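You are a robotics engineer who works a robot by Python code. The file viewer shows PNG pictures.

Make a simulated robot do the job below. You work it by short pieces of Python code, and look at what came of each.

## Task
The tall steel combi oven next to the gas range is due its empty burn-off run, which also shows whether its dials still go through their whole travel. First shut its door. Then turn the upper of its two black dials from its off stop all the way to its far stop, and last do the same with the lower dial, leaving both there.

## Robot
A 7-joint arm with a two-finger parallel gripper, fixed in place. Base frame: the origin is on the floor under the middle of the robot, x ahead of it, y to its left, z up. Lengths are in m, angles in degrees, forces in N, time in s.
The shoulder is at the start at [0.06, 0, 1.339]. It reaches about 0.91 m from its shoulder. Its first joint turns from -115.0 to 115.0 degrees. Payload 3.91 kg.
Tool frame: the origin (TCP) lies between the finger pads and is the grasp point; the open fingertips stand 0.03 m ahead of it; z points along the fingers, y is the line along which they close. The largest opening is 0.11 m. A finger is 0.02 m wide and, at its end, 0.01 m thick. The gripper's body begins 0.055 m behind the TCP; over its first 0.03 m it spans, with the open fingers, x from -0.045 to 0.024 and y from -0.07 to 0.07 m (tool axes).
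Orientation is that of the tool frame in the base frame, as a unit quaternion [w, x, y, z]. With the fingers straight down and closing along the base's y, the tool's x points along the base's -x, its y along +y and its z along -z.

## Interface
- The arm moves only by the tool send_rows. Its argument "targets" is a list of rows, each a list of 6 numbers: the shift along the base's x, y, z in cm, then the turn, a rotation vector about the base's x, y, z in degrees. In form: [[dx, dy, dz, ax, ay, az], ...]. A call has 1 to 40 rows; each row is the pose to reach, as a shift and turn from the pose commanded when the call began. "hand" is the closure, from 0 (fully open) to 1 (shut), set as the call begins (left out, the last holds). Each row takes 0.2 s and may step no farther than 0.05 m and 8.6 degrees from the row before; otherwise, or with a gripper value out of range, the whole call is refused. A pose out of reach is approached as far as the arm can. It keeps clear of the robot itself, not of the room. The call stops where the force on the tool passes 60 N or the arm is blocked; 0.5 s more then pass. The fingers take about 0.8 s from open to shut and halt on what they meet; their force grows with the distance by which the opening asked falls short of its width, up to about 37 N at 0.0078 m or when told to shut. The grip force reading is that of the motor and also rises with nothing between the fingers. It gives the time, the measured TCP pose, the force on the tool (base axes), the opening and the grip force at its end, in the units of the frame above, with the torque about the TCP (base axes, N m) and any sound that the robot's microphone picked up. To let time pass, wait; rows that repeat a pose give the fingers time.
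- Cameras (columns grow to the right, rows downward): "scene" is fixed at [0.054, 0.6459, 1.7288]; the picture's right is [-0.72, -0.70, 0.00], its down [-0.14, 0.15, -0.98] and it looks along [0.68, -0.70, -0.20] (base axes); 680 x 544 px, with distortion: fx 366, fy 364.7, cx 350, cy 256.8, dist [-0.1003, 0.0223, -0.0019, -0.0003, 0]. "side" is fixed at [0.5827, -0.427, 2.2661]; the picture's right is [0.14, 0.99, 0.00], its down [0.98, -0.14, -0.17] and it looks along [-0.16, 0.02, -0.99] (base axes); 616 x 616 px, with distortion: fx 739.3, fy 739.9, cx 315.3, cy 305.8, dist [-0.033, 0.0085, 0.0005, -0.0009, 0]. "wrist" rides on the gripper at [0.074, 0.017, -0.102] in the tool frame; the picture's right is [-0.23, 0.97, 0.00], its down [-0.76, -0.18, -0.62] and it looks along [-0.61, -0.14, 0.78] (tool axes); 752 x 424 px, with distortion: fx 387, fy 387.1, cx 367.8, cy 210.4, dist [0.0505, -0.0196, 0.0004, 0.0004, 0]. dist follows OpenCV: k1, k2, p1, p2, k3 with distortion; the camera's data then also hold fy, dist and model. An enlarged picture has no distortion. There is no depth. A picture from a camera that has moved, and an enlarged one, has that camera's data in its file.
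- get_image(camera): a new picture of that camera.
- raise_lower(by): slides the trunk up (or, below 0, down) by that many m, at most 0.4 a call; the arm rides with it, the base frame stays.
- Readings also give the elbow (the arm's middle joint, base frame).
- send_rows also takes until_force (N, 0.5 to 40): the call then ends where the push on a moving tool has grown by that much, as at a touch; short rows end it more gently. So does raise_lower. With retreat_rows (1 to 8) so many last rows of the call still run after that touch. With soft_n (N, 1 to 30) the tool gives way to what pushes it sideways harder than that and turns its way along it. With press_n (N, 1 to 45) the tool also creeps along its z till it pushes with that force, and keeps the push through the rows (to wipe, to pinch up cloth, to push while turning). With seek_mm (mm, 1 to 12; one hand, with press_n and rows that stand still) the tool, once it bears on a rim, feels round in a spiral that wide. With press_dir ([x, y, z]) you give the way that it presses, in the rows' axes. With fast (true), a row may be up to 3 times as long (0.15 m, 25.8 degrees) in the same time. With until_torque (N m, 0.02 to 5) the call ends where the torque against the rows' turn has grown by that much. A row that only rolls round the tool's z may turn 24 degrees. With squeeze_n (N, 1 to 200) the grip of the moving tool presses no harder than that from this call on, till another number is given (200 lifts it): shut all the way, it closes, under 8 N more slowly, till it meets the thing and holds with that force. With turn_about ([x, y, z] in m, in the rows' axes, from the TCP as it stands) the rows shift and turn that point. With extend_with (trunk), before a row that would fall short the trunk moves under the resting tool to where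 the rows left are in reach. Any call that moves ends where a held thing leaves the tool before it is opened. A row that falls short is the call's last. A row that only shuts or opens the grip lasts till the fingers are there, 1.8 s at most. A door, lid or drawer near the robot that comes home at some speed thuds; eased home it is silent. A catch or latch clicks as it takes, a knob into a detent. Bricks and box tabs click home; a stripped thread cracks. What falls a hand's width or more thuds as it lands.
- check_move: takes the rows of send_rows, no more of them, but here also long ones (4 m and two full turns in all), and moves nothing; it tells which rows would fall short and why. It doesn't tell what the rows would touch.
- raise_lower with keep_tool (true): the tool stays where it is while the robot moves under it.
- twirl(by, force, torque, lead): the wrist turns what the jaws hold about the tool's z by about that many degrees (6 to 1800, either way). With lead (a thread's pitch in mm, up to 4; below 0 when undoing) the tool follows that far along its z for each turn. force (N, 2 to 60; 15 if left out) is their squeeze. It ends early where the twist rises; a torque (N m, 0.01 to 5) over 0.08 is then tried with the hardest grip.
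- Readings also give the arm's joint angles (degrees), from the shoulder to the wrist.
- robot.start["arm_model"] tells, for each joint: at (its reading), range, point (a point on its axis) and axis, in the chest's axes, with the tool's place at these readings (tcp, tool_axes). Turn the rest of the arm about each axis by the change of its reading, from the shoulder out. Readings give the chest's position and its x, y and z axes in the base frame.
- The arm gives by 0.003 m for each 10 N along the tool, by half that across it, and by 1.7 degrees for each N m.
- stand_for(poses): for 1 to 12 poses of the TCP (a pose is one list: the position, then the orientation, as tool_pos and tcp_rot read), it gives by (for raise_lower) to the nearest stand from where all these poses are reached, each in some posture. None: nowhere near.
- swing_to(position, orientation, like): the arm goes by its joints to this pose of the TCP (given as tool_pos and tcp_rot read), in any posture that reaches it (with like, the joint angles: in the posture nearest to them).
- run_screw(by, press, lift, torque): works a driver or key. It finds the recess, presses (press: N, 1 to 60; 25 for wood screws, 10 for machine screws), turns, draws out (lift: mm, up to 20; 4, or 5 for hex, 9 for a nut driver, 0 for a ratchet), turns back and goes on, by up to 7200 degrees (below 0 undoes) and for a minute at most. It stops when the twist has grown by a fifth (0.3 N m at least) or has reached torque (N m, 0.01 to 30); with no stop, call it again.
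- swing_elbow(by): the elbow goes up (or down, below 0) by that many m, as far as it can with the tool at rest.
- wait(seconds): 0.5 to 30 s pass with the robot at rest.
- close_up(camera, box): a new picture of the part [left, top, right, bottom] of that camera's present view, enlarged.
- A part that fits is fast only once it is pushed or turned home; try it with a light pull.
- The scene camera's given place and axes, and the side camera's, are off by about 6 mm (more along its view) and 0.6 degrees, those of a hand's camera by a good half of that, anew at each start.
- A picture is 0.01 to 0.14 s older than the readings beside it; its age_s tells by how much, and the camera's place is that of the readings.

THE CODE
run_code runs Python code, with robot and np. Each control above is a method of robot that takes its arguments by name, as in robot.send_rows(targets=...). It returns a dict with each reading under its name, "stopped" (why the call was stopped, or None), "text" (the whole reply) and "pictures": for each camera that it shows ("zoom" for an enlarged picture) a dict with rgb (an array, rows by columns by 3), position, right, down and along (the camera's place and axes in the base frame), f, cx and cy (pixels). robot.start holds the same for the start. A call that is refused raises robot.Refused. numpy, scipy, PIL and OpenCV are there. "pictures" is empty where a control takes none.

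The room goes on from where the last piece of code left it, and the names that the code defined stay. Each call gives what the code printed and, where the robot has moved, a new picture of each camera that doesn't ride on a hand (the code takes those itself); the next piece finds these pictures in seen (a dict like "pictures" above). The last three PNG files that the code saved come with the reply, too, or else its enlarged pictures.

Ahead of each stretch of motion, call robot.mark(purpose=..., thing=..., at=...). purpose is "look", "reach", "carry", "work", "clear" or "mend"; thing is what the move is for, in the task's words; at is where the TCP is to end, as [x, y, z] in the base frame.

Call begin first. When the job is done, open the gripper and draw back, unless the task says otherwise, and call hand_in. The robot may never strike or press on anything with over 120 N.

Request:
begin()

```text
The code runs in /workdir/runs/start0.
time_s: 0.0
tool_pos: [0.467, 0.064, 1.5511]
tcp_rot: [0.0, 0.001, 1.0, 0.0]
contact_force: [0.4, -0.3, 0.1]
torque: [-0.02, -0.01, -0.01]
width: 0.1101
gripper_force: 0.0
joint angles: [-18.2, 9.5, -11.3, 80.0, 1.9, 90.7, 7.1]
elbow: [0.1584, 0.0208, 1.7148]
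trunk travel left (down, up): [-0.924, 0.066]
chest position: [0.0005, 0.0005, 1.338]
chest axes: [[1.0, -0.0004, -0.0002], [0.0004, 1.0, 0.0], [0.0002, 0.0, 1.0]]
at 0 s; pictures: scene, side
```

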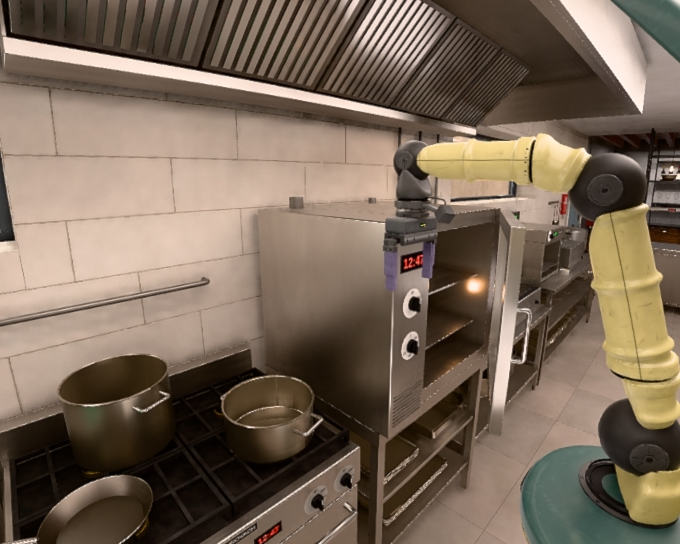

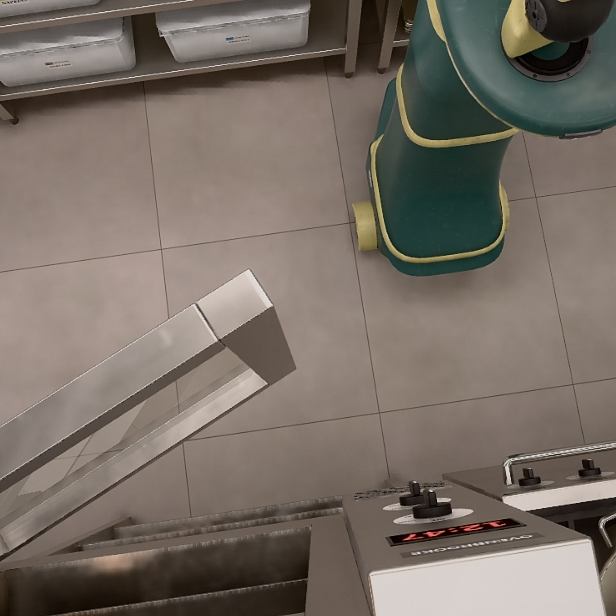

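```python
import numpy as np, cv2
from PIL import Image
print({k:(v if k not in('pictures',) else None) for k,v in robot.start.items()})
for k,p in robot.start['pictures'].items():
    print(k,{a:b for a,b in p.items() if a!='rgb'})
w=robot.get_image(camera='wrist')
p=w['pictures']['wrist']; print({a:b for a,b in p.items() if a!='rgb'})
W0=p
Image.fromarray(p['rgb']).save('w0.png')
z=robot.close_up(camera='scene',box=[360,180,560,450]); Zs=z['pictures']['zoom']; print({a:b for a,b in Zs.items() if a!='rgb'}, Zs['rgb'].shape)
Image.fromarray(Zs['rgb']).save('z1.png')
z=robot.close_up(camera='side',box=[320,440,616,616]); Zd=z['pictures']['zoom']
Image.fromarray(Zd['rgb']).save('z2.png')
```

```text
{'stopped': None, 'text': 'time_s: 0.0\ntool_pos: [0.467, 0.064, 1.5511]\ntcp_rot: [0.0, 0.001, 1.0, 0.0]\ncontact_force: [0.4, -0.3, 0.1]\ntorque: [-0.02, -0.01, -0.01]\nwidth: 0.1101\ngripper_force: 0.0\njoint angles: [-18.2, 9.5, -11.3, 80.0, 1.9, 90.7, 7.1]\nelbow: [0.1584, 0.0208, 1.7148]\ntrunk travel left (down, up): [-0.924, 0.066]\nchest position: [0.0005, 0.0005, 1.338]\nchest axes: [[1.0, -0.0004, -0.0002], [0.0004, 1.0, 0.0], [0.0002, 0.0, 1.0]]', 'time_s': 0.0, 'tool_pos': [0.467, 0.064, 1.5511], 'tcp_rot': [0.0, 0.001, 1.0, 0.0], 'contact_force': [0.4, -0.3, 0.1], 'torque': [-0.02, -0.01, -0.01], 'width': 0.1101, 'gripper_force': 0.0, 'joint angles': [-18.2, 9.5, -11.3, 80.0, 1.9, 90.7, 7.1], 'elbow': [0.1584, 0.0208, 1.7148], 'trunk travel left (down, up)': [-0.924, 0.066], 'chest position': [0.0005, 0.0005, 1.338], 'chest axes': [[1.0, -0.0004, -0.0002], [0.0004, 1.0, 0.0], [0.0002, 0.0, 1.0]], 'pictures': None, 'arm_model': {'at': [-18.24, 9.53, -11.34, 79.96, 1.85, 90.69, 7.08], 'range': [[-112.0, 112.0], [-18.0, 155.0], [-147.0, 147.0], [2.0, 147.0], [-164.0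, 164.0], [-115.0, 115.0], [-172.0, 172.0]], 'point': [[0.0598, -0.0001, -0.0998], [0.0598, -0.0001, 0.0002], [0.0781, 0.006, 0.1152], [0.1576, 0.0244, 0.3773], [0.2559, 0.0378, 0.416], [0.4661, 0.0639, 0.4186], [0.4661, 0.0639, 0.3486]], 'axis': [[0.0002, 0.0, -1.0], [-0.313, 0.9498, 0.0], [0.1571, 0.0518, 0.9862], [-0.1227, 0.9919, -0.0325], [0.9923, 0.1231, 0.0121], [-0.1231, 0.9924, -0.0002], [0.0001, -0.0002, -1.0]], 'slides': [False, False, False, False, False, False, False], 'tcp': [0.4662, 0.0639, 0.2136], 'tool_axes': [[-1.0, 0.0001, -0.0001], [0.0001, 1.0, -0.0002], [0.0001, -0.0002, -1.0]]}}
scene {'position': array([0.054 , 0.6459, 1.7288]), 'right': array([-0.7152, -0.699 ,  0.    ]), 'down': array([-0.1421,  0.1454, -0.9791]), 'along': array([ 0.6844, -0.7002, -0.2033]), 'f': 366.0, 'cx': 350.0, 'cy': 256.8, 'fy': 364.7, 'dist': array([-0.1003,  0.0223, -0.0019, -0.0003,  0.    ]), 'model': 'radial', 'age_s': 0.107}
wrist {'position': array([0.393 , 0.0799, 1.6513]), 'right': array([0.23  , 0.9732, 0.001 ]), 'down': array([ 0.7613, -0.1806,  0.6227]), 'along': array([ 0.6062, -0.1425, -0.7824]), 'f': 387.0, 'cx': 367.8, 'cy': 210.4, 'fy': 387.1, 'dist': array([ 0.0505, -0.0196,  0.0004,  0.0004,  0.    ]), 'model': 'radial', 'age_s': 0.05}
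side {'position': array([ 0.5827, -0.427 ,  2.2661]), 'right': array([0.1377, 0.9905, 0.    ]), 'down': array([ 0.9769, -0.1358, -0.1652]), 'along': array([-0.1637,  0.0227, -0.9863]), 'f': 739.3, 'cx': 315.3, 'cy': 305.8, 'fy': 739.9, 'dist': array([-0.033 ,  0.0085,  0.0005, -0.0009,  0.    ]), 'model': 'radial', 'age_s': 0.098}
{'position': array([0.393 , 0.0799, 1.6513]), 'right': array([0.23  , 0.9732, 0.001 ]), 'down': array([ 0.7613, -0.1806,  0.6227]), 'along': array([ 0.6062, -0.1425, -0.7824]), 'f': 387.0, 'cx': 367.8, 'cy': 210.4, 'fy': 387.1, 'dist': array([ 0.0505, -0.0196,  0.0004,  0.0004,  0.    ]), 'model': 'radial', 'age_s': 0.05}
{'position': array([0.054 , 0.6459, 1.7288]), 'right': array([-0.7152, -0.699 ,  0.    ]), 'down': array([-0.1421,  0.1454, -0.9791]), 'along': array([ 0.6844, -0.7002, -0.2033]), 'f': 696.1, 'cx': 117.5, 'cy': 151.4, 'age_s': 0.107} (545, 680, 3)
at 0 s; pictures: w0.png, z1.png, z2.png
```

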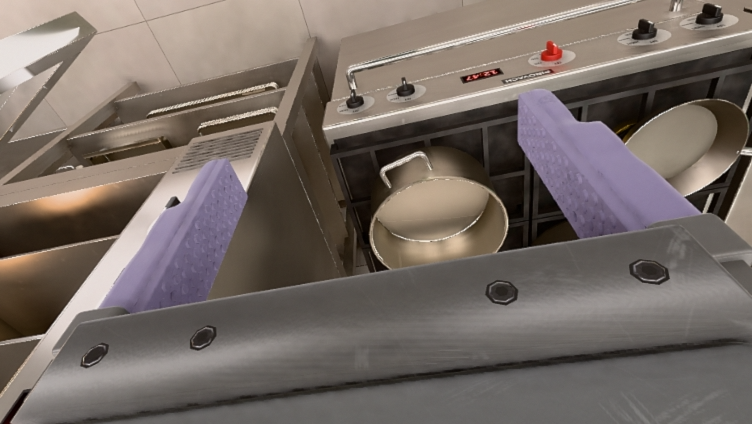

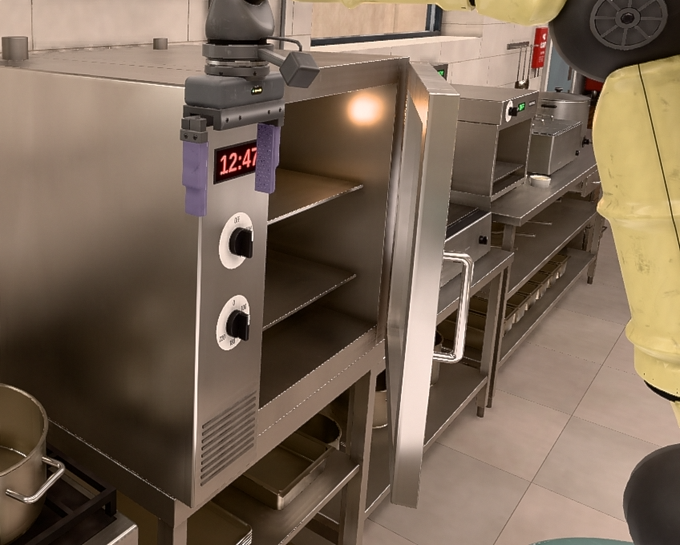

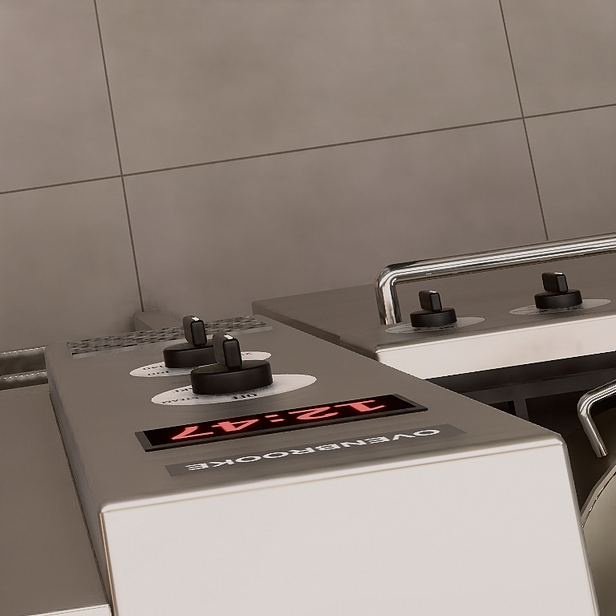

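```python
def zoom(cam,box,name):
    z=robot.close_up(camera=cam,box=box)['pictures']['zoom']
    Image.fromarray(z['rgb']).save(name); print(name,z['rgb'].shape,z['f'],z['cx'],z['cy'])
    return z
Z1=zoom('scene',[385,280,445,370],'z1.png')
Z2=zoom('side',[380,460,480,560],'z2.png')
Z3=zoom('scene',[370,190,540,290],'z3.png')
```

```text
z1.png (545, 680, 3) 2158.4 -48.6 -137.4
z2.png (616, 616, 3) 4509.8 -395.3 -941.4
z3.png (545, 680, 3) 1415.7 -77.4 338.9
at 0 s; pictures: z1.png, z2.png, z3.png
```

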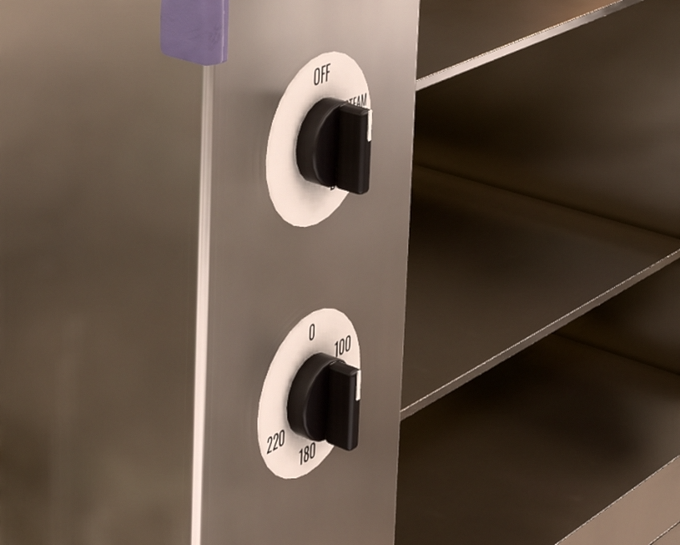

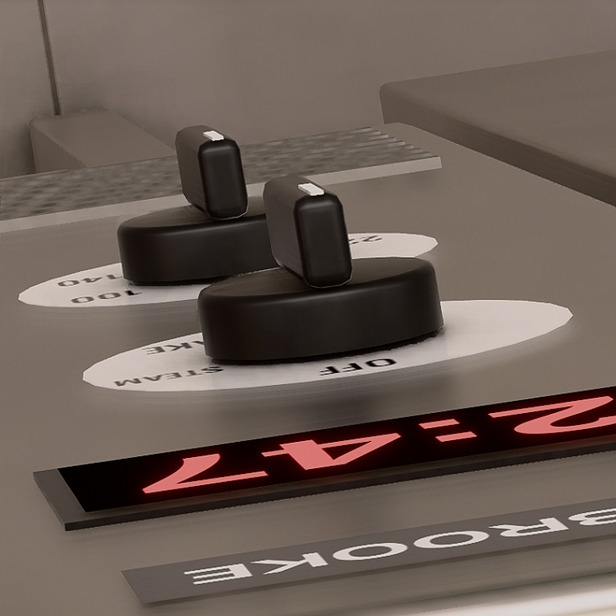

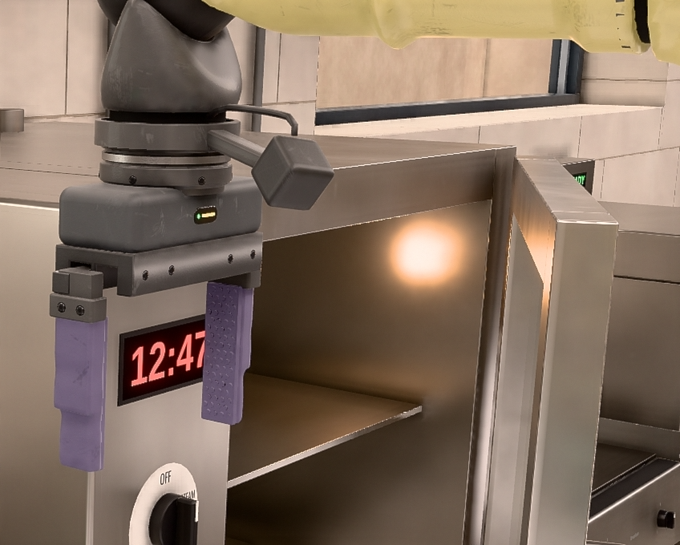

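```python
from scipy.spatial.transform import Rotation as R
S0=robot.start['pictures']['scene']; D0=robot.start['pictures']['side']
def ray(p,u,v):
    fy=p.get('fy',p['f'])
    if 'dist' in p and p['dist'] is not None:
        K=np.array([[p['f'],0,p['cx']],[0,fy,p['cy']],[0,0,1.]])
        x,y=cv2.undistortPoints(np.array([[[u,v]]],float),K,np.array(p['dist'],float))[0,0]
    else:
        x=(u-p['cx'])/p['f']; y=(v-p['cy'])/fy
    d=np.array(p['along'])+x*np.array(p['right'])+y*np.array(p['down'])
    return np.array(p['position'],float),d/np.linalg.norm(d)
def tri(*rs):
    A=np.zeros((3,3));b=np.zeros(3)
    for o,d in rs:
        M=np.eye(3)-np.outer(d,d);A+=M;b+=M@o
    X=np.linalg.solve(A,b)
    return X,[round(float(np.linalg.norm(np.cross(X-o,d))),4) for o,d in rs]
def proj(p,X):
    X=np.array(X,float)-p['position']
    c=np.array([X@p['right'],X@p['down'],X@p['along']])
    fy=p.get('fy',p['f'])
    K=np.array([[p['f'],0,p['cx']],[0,fy,p['cy']],[0,0,1.]])
    return cv2.projectPoints(c[None],np.zeros(3),np.zeros(3),K,np.array(p.get('dist',np.zeros(5)),float))[0][0,0]
def onz(r,z):
    o,d=r; return o+d*(z-o[2])/d[2]
def onplane(r,P,n):
    o,d=r; return o+d*((P-o)@n)/(d@n)
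np.set_printoptions(precision=4,suppress=True)
print('upper mark top',tri(ray(Z1,369,110),ray(Z2,316,193)))
print('lower mark top',tri(ray(Z1,359,371),ray(Z2,217,138)))
print('upper disc ctr',tri(ray(Z1,317,139),ray(Z2,328,345)))
print('lower disc ctr',tri(ray(Z1,309,393),ray(Z2,228,270)))
print('door top outer',tri(ray(Z3,618,222),ray(D0,249,268)))
print('door top inner',tri(ray(Z3,556,222),ray(D0,273,306)))
print('door bottom inner',tri(ray(Zs,392,503),ray(D0,297,369)))
print('oven corner', onz(ray(D0,593,539),1.6))
Z4=zoom('side',[0,250,320,570],'z1.png')
Z5=zoom('scene',[470,290,560,450],'z2.png')
Z6=zoom('side',[0,400,400,616],'z3.png')
```

```text
upper mark top (array([ 0.6709, -0.3016,  1.3636]), [0.0033, 0.0033])
lower mark top (array([ 0.6705, -0.3009,  1.2134]), [0.0038, 0.0038])
upper disc ctr (array([ 0.7027, -0.3007,  1.3398]), [0.0032, 0.0032])
lower disc ctr (array([ 0.7024, -0.3004,  1.19  ]), [0.0037, 0.0037])
door top outer (array([ 0.4234, -0.4692,  1.5981]), [0.0051, 0.0051])
door top inner (array([ 0.4619, -0.4518,  1.5966]), [0.0048, 0.0048])
door bottom inner (array([ 0.4612, -0.448 ,  0.8805]), [0.0061, 0.0061])
oven corner [ 0.7101 -0.1995  1.6   ]
z1.png (616, 616, 3) 1412.1 606.8 107.4
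z2.png (545, 680, 3) 1151.8 -203.4 -106.3
z3.png (616, 616, 3) 1128.6 485.6 125.8
at 0 s; pictures: z1.png, z2.png, z3.png
```

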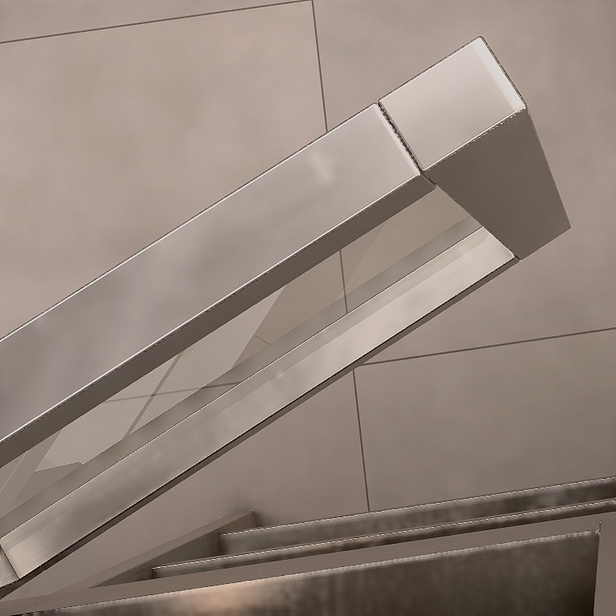

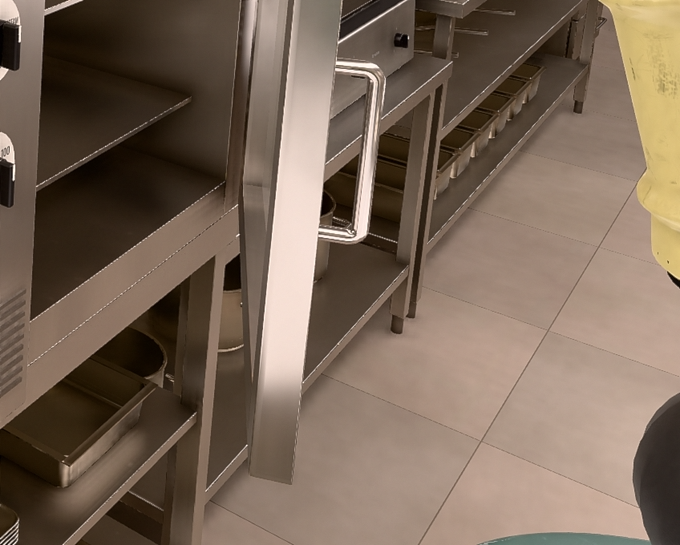

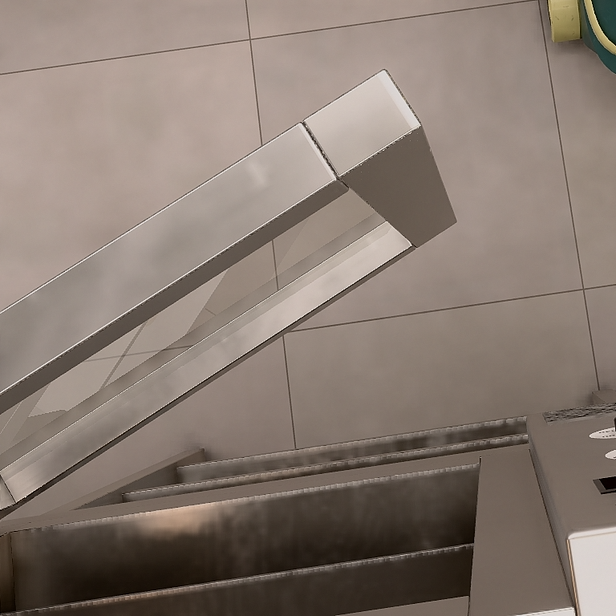

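```python
zt=1.598
a=onz(ray(Z4,482,37),zt); b=onz(ray(Z4,0,338),zt); c=onz(ray(Z4,527,108),zt); d=onz(ray(Z4,0,441),zt)
print('outer',a,b,np.degrees(np.arctan2(*(b-a)[:2][::1]*[1,-1])))
print('inner',c,d,np.degrees(np.arctan2(*(d-c)[:2][::1]*[1,-1])))
print('panel top front', onz(ray(Zd,101,508),zt), onz(ray(Zd,562,436),zt))
print('body top front', onz(ray(Zd,107,604),zt), onz(ray(Zd,25,615),zt))
print('panel bottom', onz(ray(Zd,46,346),0.88), onz(ray(Z6,527,415),0.88),'body bottom front',onz(ray(Z6,529,444),0.88),onz(ray(Z6,60,513),0.88))
print('scene: oven far top corner', onz(ray(Z3,516,147),zt),'door hinge top',onz(ray(Z3,517,158),zt),onz(ray(Z3,560,158),zt))
print('on plane x=.75',onplane(ray(Z3,516,147),np.array([.75,0,0]),np.array([1.,0,0])))
print('panel corner bottom',onplane(ray(Zs,193,508),np.array([.705,0,0]),np.array([1.,0,0])))
u=(a-b)/np.linalg.norm(a-b); n=np.array([-u[1],u[0],0]); print(u,n)
for s in (0.025,0.04,0.06):
    P=a-u*s
    for nm,px in (('htop',(378,70)),('hbot',(357,238)),('htop root',(336,66)),('hbot root',(319,231))):
        X=onplane(ray(Z5,*px),P,u); print(s,nm,X,(X-a)@n)
Z7=zoom('wrist',[0,0,200,160],'z1.png')
```

```text
outer [ 0.4293 -0.4667  1.598 ] [ 0.5409 -0.7073  1.598 ] 24.888831950382606
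inner [ 0.4668 -0.4496  1.598 ] [ 0.5879 -0.7105  1.598 ] 24.887576510137364
panel top front [ 0.7112 -0.3979  1.598 ] [ 0.7093 -0.2004  1.598 ]
body top front [ 0.7492 -0.4011  1.598 ] [ 0.7488 -0.4355  1.598 ]
panel bottom [ 0.7069 -0.3943  0.88  ] [ 0.7062 -0.3943  0.88  ] body bottom front [ 0.7397 -0.3968  0.88  ] [ 0.7416 -0.9552  0.88  ]
scene: oven far top corner [ 0.8025 -1.2312  1.598 ] door hinge top [ 0.7269 -1.0475  1.598 ] [ 0.6906 -1.083   1.598 ]
on plane x=.75 [ 0.75   -1.0996  1.6072]
panel corner bottom [ 0.705  -0.2093  0.8695]
[-0.4209  0.9071  0.    ] [-0.9071 -0.4209  0.    ]
0.025 htop [ 0.3926 -0.5112  1.3323] 0.05204071817120965
0.025 hbot [ 0.3949 -0.5102  1.1536] 0.04950955531242597
0.025 htop root [ 0.4265 -0.4955  1.3319] 0.014717415187117172
0.025 hbot root [ 0.4268 -0.4954  1.155 ] 0.014310425200100797
0.04 htop [ 0.3969 -0.5258  1.3274] 0.05430335071072283
0.04 hbot [ 0.3992 -0.5247  1.1464] 0.05174034091703638
0.04 htop root [ 0.4312 -0.5099  1.3269] 0.01651044823153396
0.04 hbot root [ 0.4315 -0.5097  1.1478] 0.01609833752161429
0.06 htop [ 0.4026 -0.5452  1.3207] 0.05732019409674036
0.06 hbot [ 0.4049 -0.5441  1.1367] 0.05471472172318353
0.06 htop root [ 0.4374 -0.529   1.3202] 0.018901158957422885
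0.06 hbot root [ 0.4378 -0.5289  1.1382] 0.018482220616965604
z1.png (421, 752, 3) 1033.8 1015.9 551.8
at 0 s; pictures: z1.png
```

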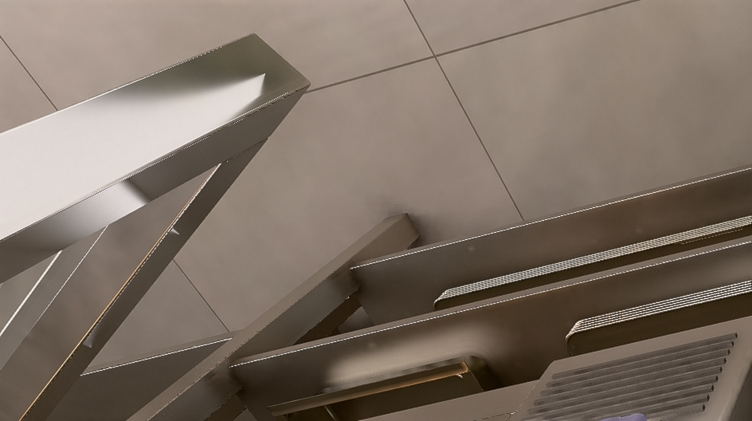

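```python
def q2R(q): return R.from_quat([q[1],q[2],q[3],q[0]])
def R2q(r): x,y,z,w=r.as_quat(); return [w,x,y,z]
RB=R.from_matrix(np.array([[0,0,-1],[0,1,0],[1,0,0]]).T)
cmdP=np.array(robot.start['tool_pos']); cmdR=q2R(robot.start['tcp_rot'])
def rows_of(poses,P0=None,R0=None):
    P0=cmdP if P0 is None else P0; R0=cmdR if R0 is None else R0
    return [list(map(float,np.r_[(np.array(p)-P0)*100,(r*R0.inv()).as_rotvec(degrees=True)])) for p,r in poses]
def bez(pts,t):
    pts=[np.array(p,float) for p in pts]
    while len(pts)>1: pts=[a*(1-t)+b*t for a,b in zip(pts,pts[1:])]
    return pts[0]
def ease(n):
    t=np.arange(1,n+1)/n; return 0.4*t+0.6*(3*t**2-2*t**3)
def slerp(R0,R1,s): return R.from_rotvec((R1*R0.inv()).as_rotvec()*s)*R0
H=np.array([0.722,-1.09,0]); zp=1.42
C0=a-u*0.03; C0[2]=zp
def doorpt(deg):
    v=C0-H; return H+R.from_euler('z',-deg,degrees=True).apply(v)
print(C0,doorpt(24.9))
pre=doorpt(-3.5)-[0.035,0,0]; print(pre)
path=[(bez([cmdP,[0.50,-0.15,1.52],[0.34,-0.33,1.43],pre],s),slerp(cmdR,RB,s)) for s in ease(19)]
rows=rows_of(path)
print(np.linalg.norm(np.diff(np.array([[0]*6]+rows),axis=0)[:,:3],axis=1))
print(robot.check_move(targets=rows)['text'])
more=[(doorpt(g)-[0.03,0,0],RB) for g in (0,8,16,25)]+[([0.60,-0.42,1.42],RB),([0.60,-0.30,1.34],RB),([0.655,-0.30,1.34],RB)]
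turn=lambda z,gs:[([0.655,-0.30,z],R.from_euler('x',g,degrees=True)*RB) for g in gs]
print(robot.check_move(targets=rows_of(path+more+turn(1.34,(60,120,180,210,240,270,300))))['text'])
print(robot.check_move(targets=rows_of(path+more+turn(1.19,(0,60,120,180,210,240,270,300))))['text'])
```

```text
[ 0.4419 -0.4939  1.42  ] [ 0.7189 -0.4314  1.42  ]
[ 0.3711 -0.5121  1.42  ]
[1.6871 2.2421 2.7192 3.1286 3.4786 3.7719 4.0044 4.1671 4.2503 4.2467
 4.1554 3.9821 3.7393 3.4426 3.107  2.7415 2.3465 1.9137 1.4301]
every row is in reach
every row is in reach
every row is in reach
at 0 s; pictures: scene, side
```

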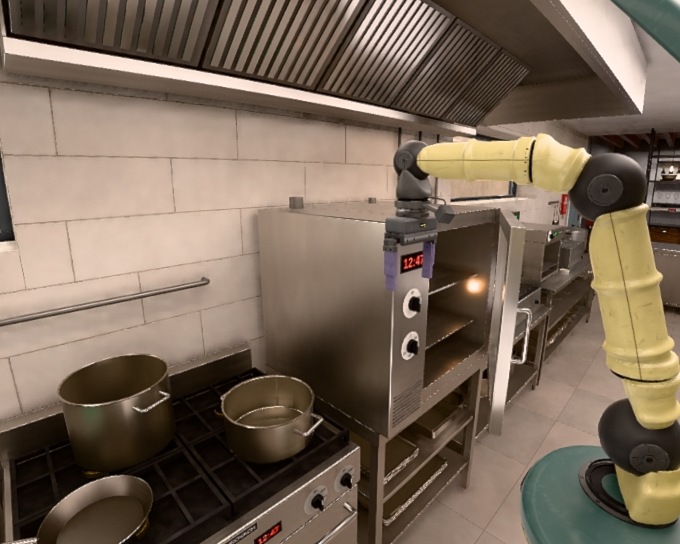

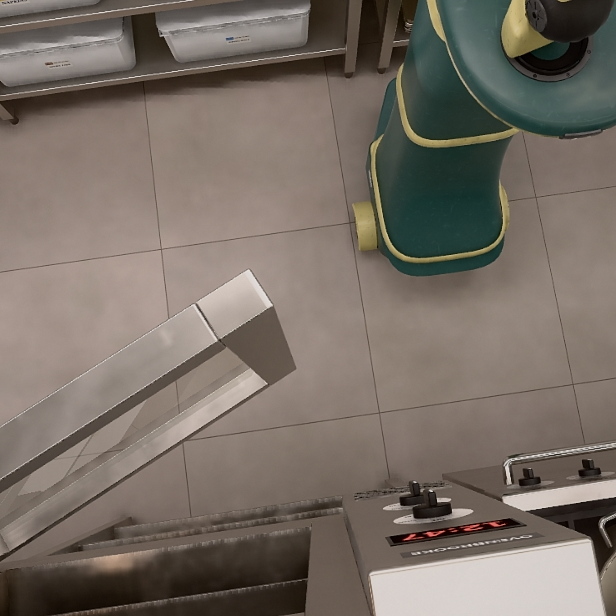

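```python
pre=np.array([0.375,-0.505,1.42])
path=[(bez([cmdP,[0.46,-0.15,1.52],[0.32,-0.42,1.42],pre],s),slerp(cmdR,RB,s)) for s in ease(19)]
rows=rows_of(path)
for p,r in path:
    print(p+r.apply([0,0,0.03]), p+r.apply([0.074,0.017,-0.102]), p+r.apply([0,0,-0.205]))
print(np.linalg.norm(np.diff(np.array([[0]*6]+rows),axis=0)[:,:3],axis=1).max(),np.linalg.norm(np.diff(np.array([[0]*6]+rows),axis=0)[:,3:],axis=1).max())
print(robot.check_move(targets=rows)['text'])
```

```text
[0.4674 0.0473 1.5186] [0.3881 0.0644 1.6475] [0.4579 0.0473 1.7534]
[0.4672 0.0245 1.5149] [0.381  0.0416 1.6392] [0.4448 0.0245 1.7488]
[ 0.4658 -0.0039  1.5098] [0.3715 0.0133 1.6281] [ 0.4278 -0.0038  1.7417]
[ 0.4628 -0.0372  1.5035] [ 0.3596 -0.02    1.6141] [ 0.4069 -0.0371  1.7317]
[ 0.4579 -0.0747  1.4959] [ 0.3455 -0.0575  1.5971] [ 0.3825 -0.0746  1.7184]
[ 0.4513 -0.1155  1.4871] [ 0.3298 -0.0984  1.5774] [ 0.3552 -0.1154  1.7016]
[ 0.443  -0.1586  1.4776] [ 0.3132 -0.1415  1.5552] [ 0.3261 -0.1586  1.6814]
[ 0.4337 -0.2029  1.4676] [ 0.2965 -0.1858  1.5313] [ 0.2962 -0.2028  1.6581]
[ 0.4238 -0.2472  1.4575] [ 0.2806 -0.23    1.5063] [ 0.2668 -0.2471  1.6324]
[ 0.4142 -0.2902  1.448 ] [ 0.2666 -0.273   1.4811] [ 0.2394 -0.2901  1.605 ]
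[ 0.4056 -0.3308  1.4393] [ 0.2553 -0.3137  1.4566] [ 0.2151 -0.3307  1.5768]
[ 0.3987 -0.3682  1.4319] [ 0.2474 -0.3511  1.4334] [ 0.1949 -0.3681  1.5489]
[ 0.3939 -0.4014  1.426 ] [ 0.2432 -0.3844  1.4125] [ 0.1794 -0.4014  1.5221]
[ 0.3915 -0.4301  1.4218] [ 0.2427 -0.413   1.3941] [ 0.1689 -0.43    1.4973]
[ 0.3914 -0.4539  1.4193] [ 0.2456 -0.4369  1.3788] [ 0.1632 -0.4539  1.4751]
[ 0.3934 -0.473   1.4182] [ 0.2512 -0.456   1.3665] [ 0.1615 -0.473   1.4561]
[ 0.3969 -0.4875  1.4182] [ 0.2585 -0.4705  1.3571] [ 0.163  -0.4875  1.4406]
[ 0.4011 -0.498   1.419 ] [ 0.2662 -0.481   1.3504] [ 0.1663 -0.498   1.4285]
[ 0.405 -0.505  1.42 ] [ 0.273 -0.488  1.346] [ 0.17  -0.505  1.42 ]
4.747138233035157 6.153962220687228
every row is in reach
at 0 s; pictures: scene, side
```

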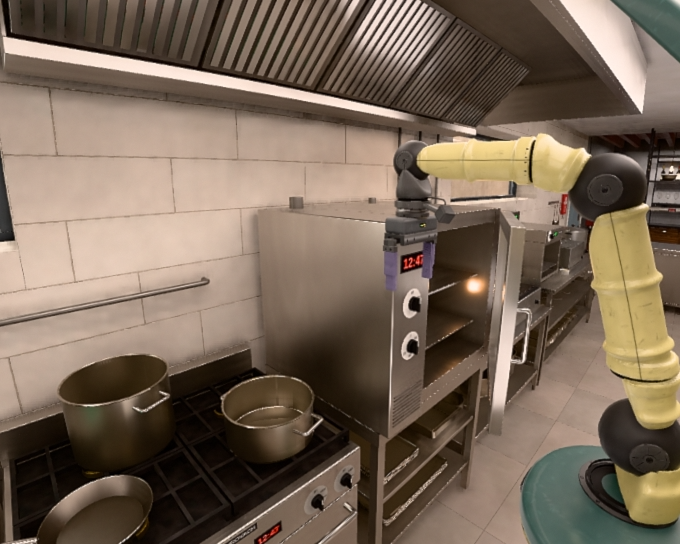

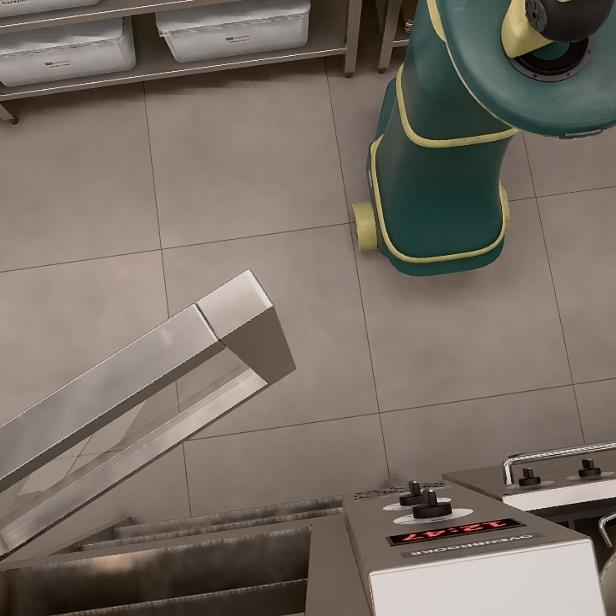

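```python
def go(poses,**kw):
    global cmdP,cmdR,last
    last=robot.send_rows(targets=rows_of(poses),**kw)
    if last['stopped'] is None:
        cmdP=np.array(poses[-1][0],float); cmdR=poses[-1][1]
    else:
        cmdP=np.array(last['tool_pos']); cmdR=q2R(last['tcp_rot'])
    print(last['text']); return last
def wrist(name):
    p=robot.get_image(camera='wrist')['pictures']['wrist']; Image.fromarray(p['rgb']).save(name); return p
robot.mark(purpose='reach',thing='combi oven door',at=list(map(float,pre)))
go(path,hand=1.0)
W1=wrist('w1.png')
```

```text
time_s: 4.2
tool_pos: [0.3747, -0.505, 1.4214]
tcp_rot: [0.707, 0.0, 0.707, 0.0]
contact_force: [-0.9, 0.5, -1.2]
torque: [-0.02, 0.0, 0.01]
width: 0.0002
gripper_force: 21.0
joint angles: [53.3, 44.3, -37.5, 97.0, 113.8, 101.5, -130.5]
elbow: [0.2188, -0.2483, 1.5975]
joints allow a turn about the tool's z of: [300.0, -50.0]
trunk travel left (down, up): [-0.924, 0.066]
chest position: [0.0006, 0.0004, 1.3378]
chest axes: [[1.0, 0.0, -0.0001], [0.0, 1.0, 0.0], [0.0001, 0.0, 1.0]]
at 4 s; pictures: scene, side, w1.png
```

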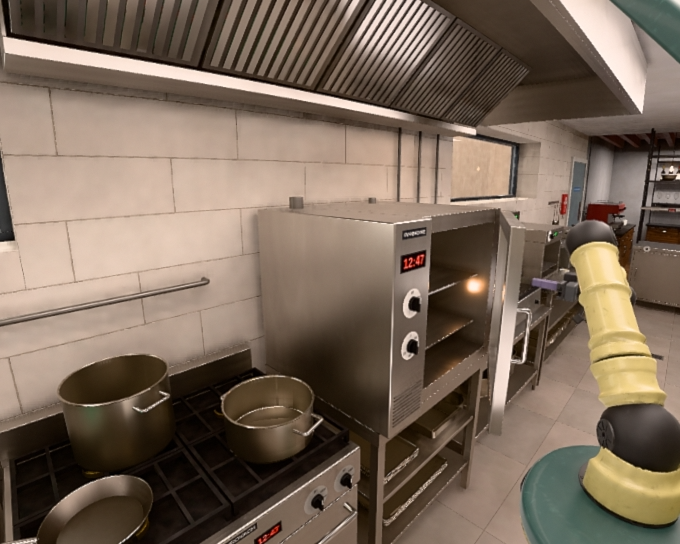

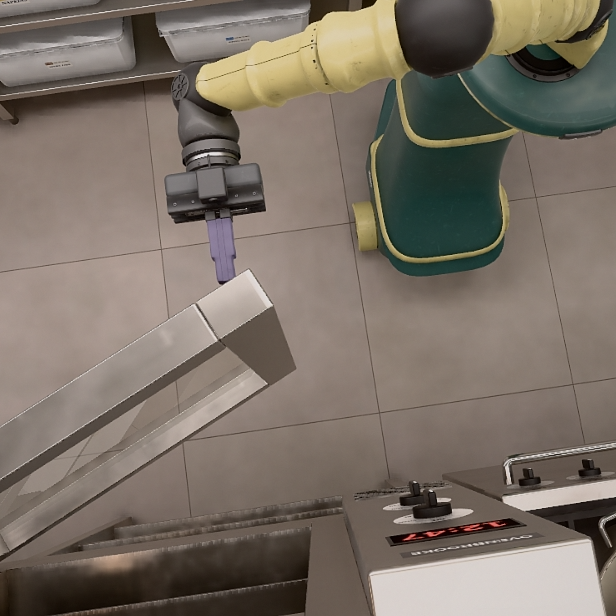

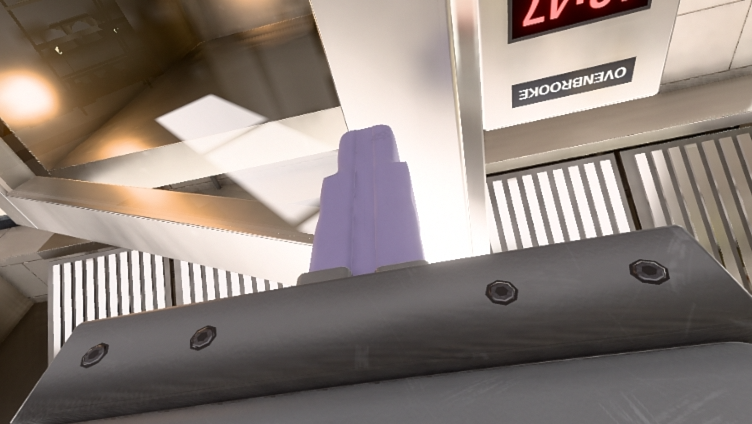

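```python
Za=zoom('side',[175,210,285,320],'z1.png'); Zb=zoom('scene',[490,250,600,338],'z2.png')
tip=np.array(last['tool_pos'])+[0.03,0,0]
for dz in (-0.01,0,0.01): print(proj(Za,tip+[0,0,dz]),proj(Zb,tip+[0,0.01,dz]),proj(W1,tip+[0,0,dz]))
for px in ((309,0),(347,130),(449,0),(468,250)):
    print(px,onplane(ray(W1,*px),a,n))
print('panel corners by wrist',tri(ray(W1,659,93),ray(Zd,562,436)))
```

```text
z1.png (616, 616, 3) 4133.5 785.1 536.2
z2.png (545, 680, 3) 2048.8 -795.8 49.9
[301.7766 431.2459] [219.2531 226.3794] [366.2825 130.9655]
[296.2368 422.1073] [221.1268 208.4917] [372.1692 153.8859]
[290.5685 412.7568] [223.0074 190.5378] [377.5946 174.9845]
(309, 0) [ 0.4542 -0.5204  1.3729]
(347, 130) [ 0.4542 -0.5203  1.433 ]
(449, 0) [ 0.4297 -0.4675  1.3808]
(468, 250) [ 0.4305 -0.4692  1.5086]
panel corners by wrist (array([ 0.7114, -0.2018,  1.5951]), [0.0029, 0.0029])
at 4 s; pictures: z1.png, z2.png
```

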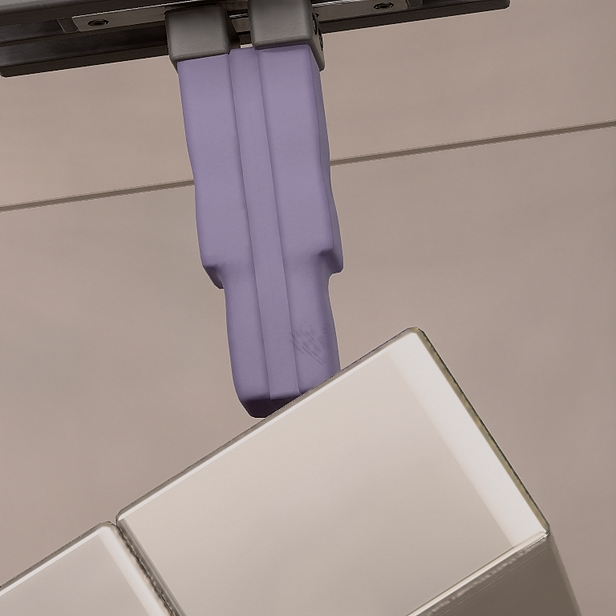

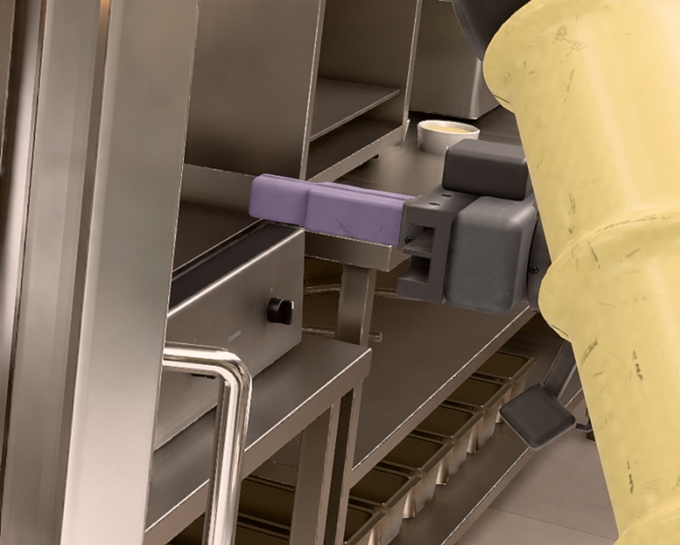

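```python
off=np.array([0.03,0.005,0])
endp=doorpt(24.2)-off
robot.mark(purpose='work',thing='combi oven door',at=list(map(float,endp)))
c0=doorpt(0)-off
ps=[(pre+(c0-pre)*s,RB) for s in (0.25,0.52,0.76,1.0)]
steps=np.array([0.8,1.0,1.2,1.4,1.5,1.6,1.6,1.6,1.6,1.6,1.5,1.4,1.3,1.1,0.9,0.8,0.6,0.5])
gs=np.cumsum(steps); print(gs[-1],doorpt(gs[-1])-off)
ps+=[(doorpt(g)-off,RB) for g in gs]
r=go(ps)
if r['stopped'] is None and abs(r['contact_force'][0])<20:
    r=go([(doorpt(g)-off,RB) for g in np.arange(gs[-1]+0.3,25.3,0.3)],until_force=15)
W2=wrist('w1.png')
Za=zoom('side',[250,470,400,616],'z1.png')
```

```text
22.0 [ 0.6556 -0.4374  1.42  ]
time_s: 9.1
tool_pos: [0.6569, -0.437, 1.4201]
tcp_rot: [0.705, 0.0, 0.709, 0.001]
contact_force: [0.2, -0.1, 0.3]
torque: [0.01, 0.0, 0.01]
width: 0.0002
gripper_force: 20.9
joint angles: [32.4, 50.5, -28.5, 78.5, 129.1, 69.9, -124.7]
elbow: [0.3184, -0.1897, 1.5594]
joints allow a turn about the tool's z of: [310.0, -70.0]
trunk travel left (down, up): [-0.924, 0.066]
chest position: [0.0026, 0.0007, 1.3382]
chest axes: [[1.0, -0.0007, -0.0016], [0.0007, 1.0, -0.0001], [0.0016, 0.0001, 1.0]]
heard: click
time_s: 11.5
tool_pos: [0.6744, -0.4367, 1.4205]
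tcp_rot: [0.707, -0.001, 0.707, 0.0]
contact_force: [-5.0, -1.0, 0.3]
torque: [-0.04, 0.0, 0.0]
width: 0.0002
gripper_force: 20.7
joint angles: [32.2, 52.3, -27.7, 74.2, 129.5, 67.3, -123.3]
elbow: [0.3288, -0.1915, 1.5504]
joints allow a turn about the tool's z of: [310.0, -70.0]
trunk travel left (down, up): [-0.923, 0.067]
chest position: [-0.0013, -0.0013, 1.3395]
chest axes: [[1.0, 0.0019, 0.001], [-0.0019, 1.0, 0.0003], [-0.001, -0.0003, 1.0]]
stopped in row 10: the force on the tool changed by as much as was asked; the commanded pose now lies on the row's line, as far along as the tool got
z1.png (616, 616, 3) 3018.2 267.5 -663.7
at 12 s; pictures: scene, side, w1.png, z1.png
```

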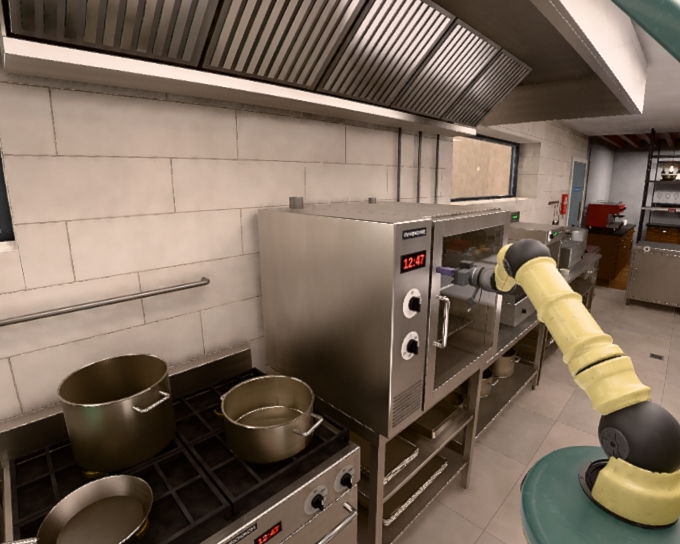

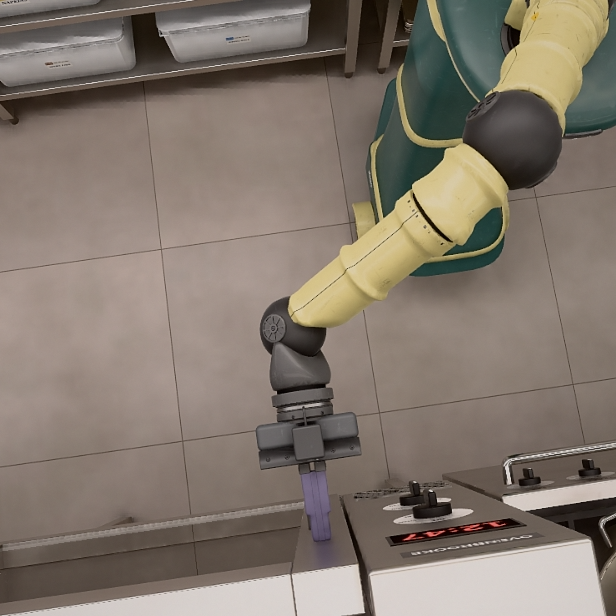

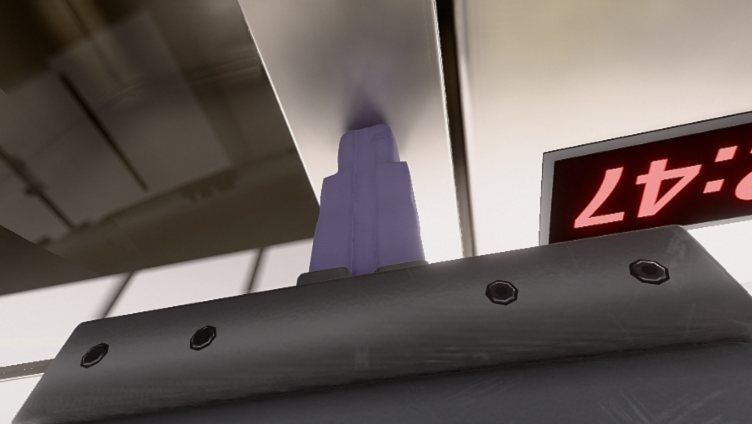

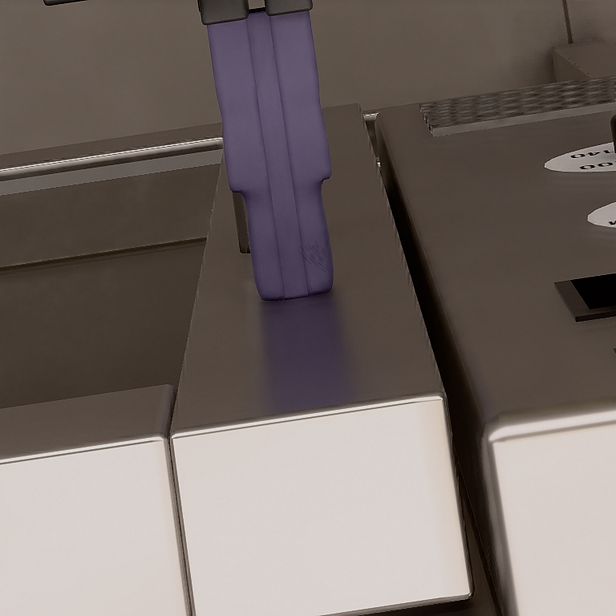

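```python
print('door inner top',onz(ray(Za,470,595),zt),'outer',onz(ray(Za,443,395),zt),onz(ray(seen['side'],0,617),zt))
Zb=zoom('scene',[395,250,475,314],'z2.png')
tip=np.array(last['tool_pos'])+[0.03,0,0]
for dz in (-0.01,0,0.01): print(proj(Za,tip+[0,0,dz]),proj(Zb,tip+[0,0.01,dz]))
print(onz(ray(Za,297,295),tip[2]+0.01))
```

```text
door inner top [ 0.7429 -0.4064  1.598 ] outer [ 0.7023 -0.4061  1.598 ] [ 0.704  -0.7187  1.598 ]
z2.png (545, 680, 3) 3042.9 -375.2 58.0
[293.6988 294.6334] [311.585  210.6897]
[294.0162 300.1208] [312.6941 187.2694]
[294.3415 305.7427] [313.8068 163.7732]
[ 0.7017 -0.4357  1.4305]
at 12 s; pictures: z2.png
```

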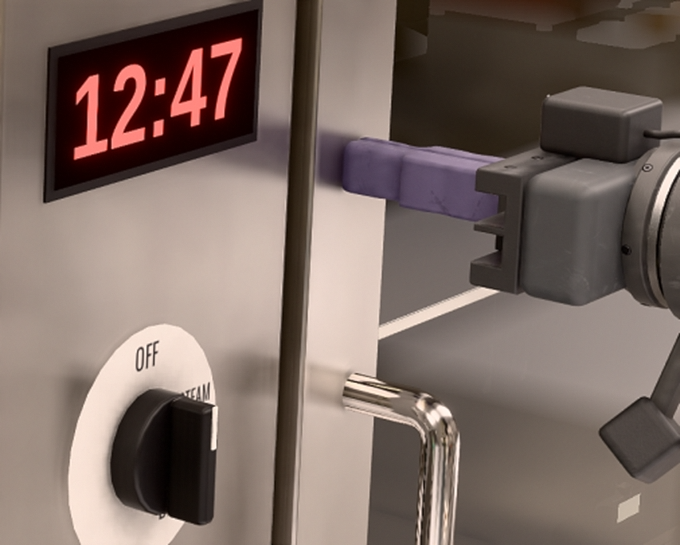

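```python
def t2(p1,p2): return tri(ray(Z1,p1[0]-22.2,p1[1]+15.1),ray(Z2,p2[0]-4,p2[1]+16))
print('upper mark top',t2((369,110),(316,193)))
print('lower mark top',t2((359,371),(217,138)))
print('upper disc ctr',t2((318,139),(328,345)))
print('lower disc ctr',t2((310,393),(228,270)))
for nm,px in (('knob L',(198,300)),('knob R',(435,272)),('base L',(205,352)),('base R',(444,322)),('disc L',(82,376)),('disc R',(573,314))):
    print(nm,onz(ray(Z2,px[0]-4,px[1]+16),1.333))
for nm,px in (('bar TL',(297,202)),('bar TR',(341,196)),('bar BL',(307,289)),('bar BR',(352,283))):
    print(nm,onz(ray(Z2,px[0]-4,px[1]+16),1.355))
U=np.array([0.706,-0.3015,1.332]); L=np.array([0.706,-0.3015,1.182])
preU=np.array([0.615,U[1],U[2]])
path=[(bez([cmdP,[0.585,-0.437,1.42],[0.565,-0.31,1.345],preU],s),RB) for s in ease(11)]
for p,_ in path: print(p)
print(robot.check_move(targets=rows_of(path))['text'])
```

```text
upper mark top (array([ 0.6784, -0.2993,  1.3529]), [0.0007, 0.0007])
lower mark top (array([ 0.6785, -0.299 ,  1.2015]), [0.0003, 0.0003])
upper disc ctr (array([ 0.7104, -0.2985,  1.3288]), [0.0005, 0.0005])
lower disc ctr (array([ 0.7105, -0.2985,  1.1777]), [0.0, 0.0])
knob L [ 0.6972 -0.3237  1.333 ]
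knob R [ 0.6984 -0.2758  1.333 ]
base L [ 0.7073 -0.3239  1.333 ]
base R [ 0.7082 -0.2756  1.333 ]
disc L [ 0.7085 -0.349   1.333 ]
disc R [ 0.7102 -0.2497  1.333 ]
bar TL [ 0.6788 -0.3039  1.355 ]
bar TR [ 0.6788 -0.2952  1.355 ]
bar BL [ 0.6954 -0.3047  1.355 ]
bar BR [ 0.6955 -0.2958  1.355 ]
[ 0.6614 -0.4358  1.4199]
[ 0.6441 -0.4313  1.4171]
[ 0.6257 -0.4212  1.4109]
[ 0.6091 -0.405   1.401 ]
[ 0.5967 -0.3839  1.3881]
[ 0.5896 -0.3608  1.3737]
[ 0.5884 -0.339   1.3597]
[ 0.5922 -0.3215  1.348 ]
[ 0.5995 -0.3098  1.3395]
[ 0.608  -0.3037  1.3344]
[ 0.615  -0.3015  1.332 ]
every row is in reach
at 12 s; pictures: scene, side
```

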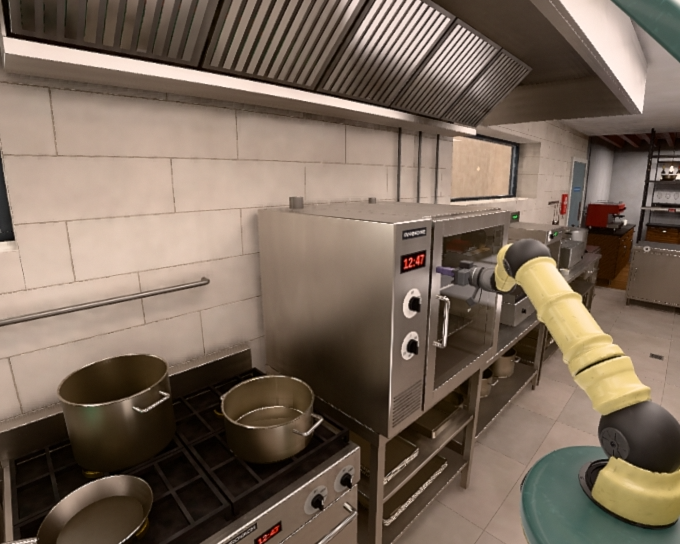

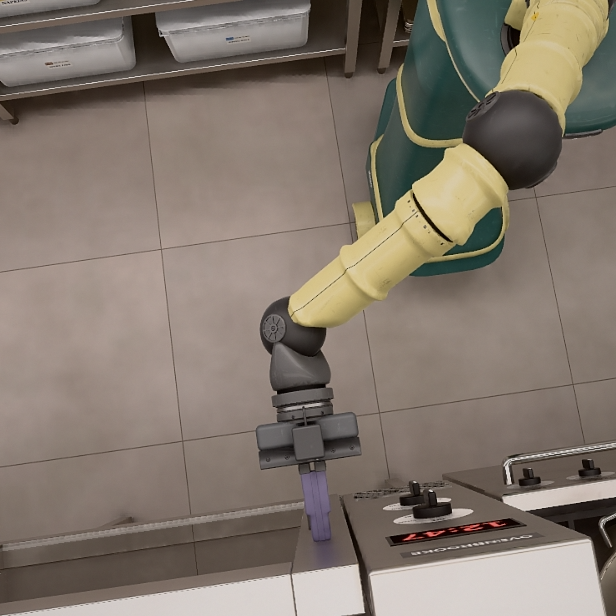

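```python
U=np.array([0.710,-0.299,1.329]); L=np.array([0.710,-0.299,1.1785])
preU=np.array([0.622,U[1],U[2]])
path=[(bez([cmdP,[0.595,-0.437,1.42],[0.58,-0.305,1.338],preU],s),RB) for s in ease(10)]
robot.mark(purpose='reach',thing='upper black dial',at=[0.663,float(U[1]),float(U[2])])
go(path,hand=0.68)
W3=wrist('w1.png')
Za=zoom('side',[380,440,480,540],'z1.png'); Zb=zoom('scene',[395,275,475,339],'z2.png')
print(proj(W3,[0.678,U[1],U[2]]),proj(W3,U))
```

```text
time_s: 14.8
tool_pos: [0.6246, -0.3024, 1.3297]
tcp_rot: [0.708, 0.001, 0.706, -0.001]
contact_force: [0.0, -0.3, 0.4]
torque: [0.03, 0.0, 0.0]
width: 0.035
gripper_force: 0.1
joint angles: [23.0, 46.5, -23.8, 109.5, 141.8, 79.9, -150.5]
elbow: [0.3351, -0.1333, 1.58]
joints allow a turn about the tool's z of: [360.0, -50.0]
trunk travel left (down, up): [-0.923, 0.067]
chest position: [0.0007, -0.0004, 1.3388]
chest axes: [[1.0, 0.0011, 0.0], [-0.0011, 1.0, 0.0002], [0.0, -0.0002, 1.0]]
z1.png (616, 616, 3) 4517.3 -395.9 -820.4
z2.png (545, 680, 3) 3028.5 -373.4 -151.3
[379.5144 123.1272] [378.2317  94.1816]
at 15 s; pictures: scene, side, w1.png, z1.png, z2.png
```

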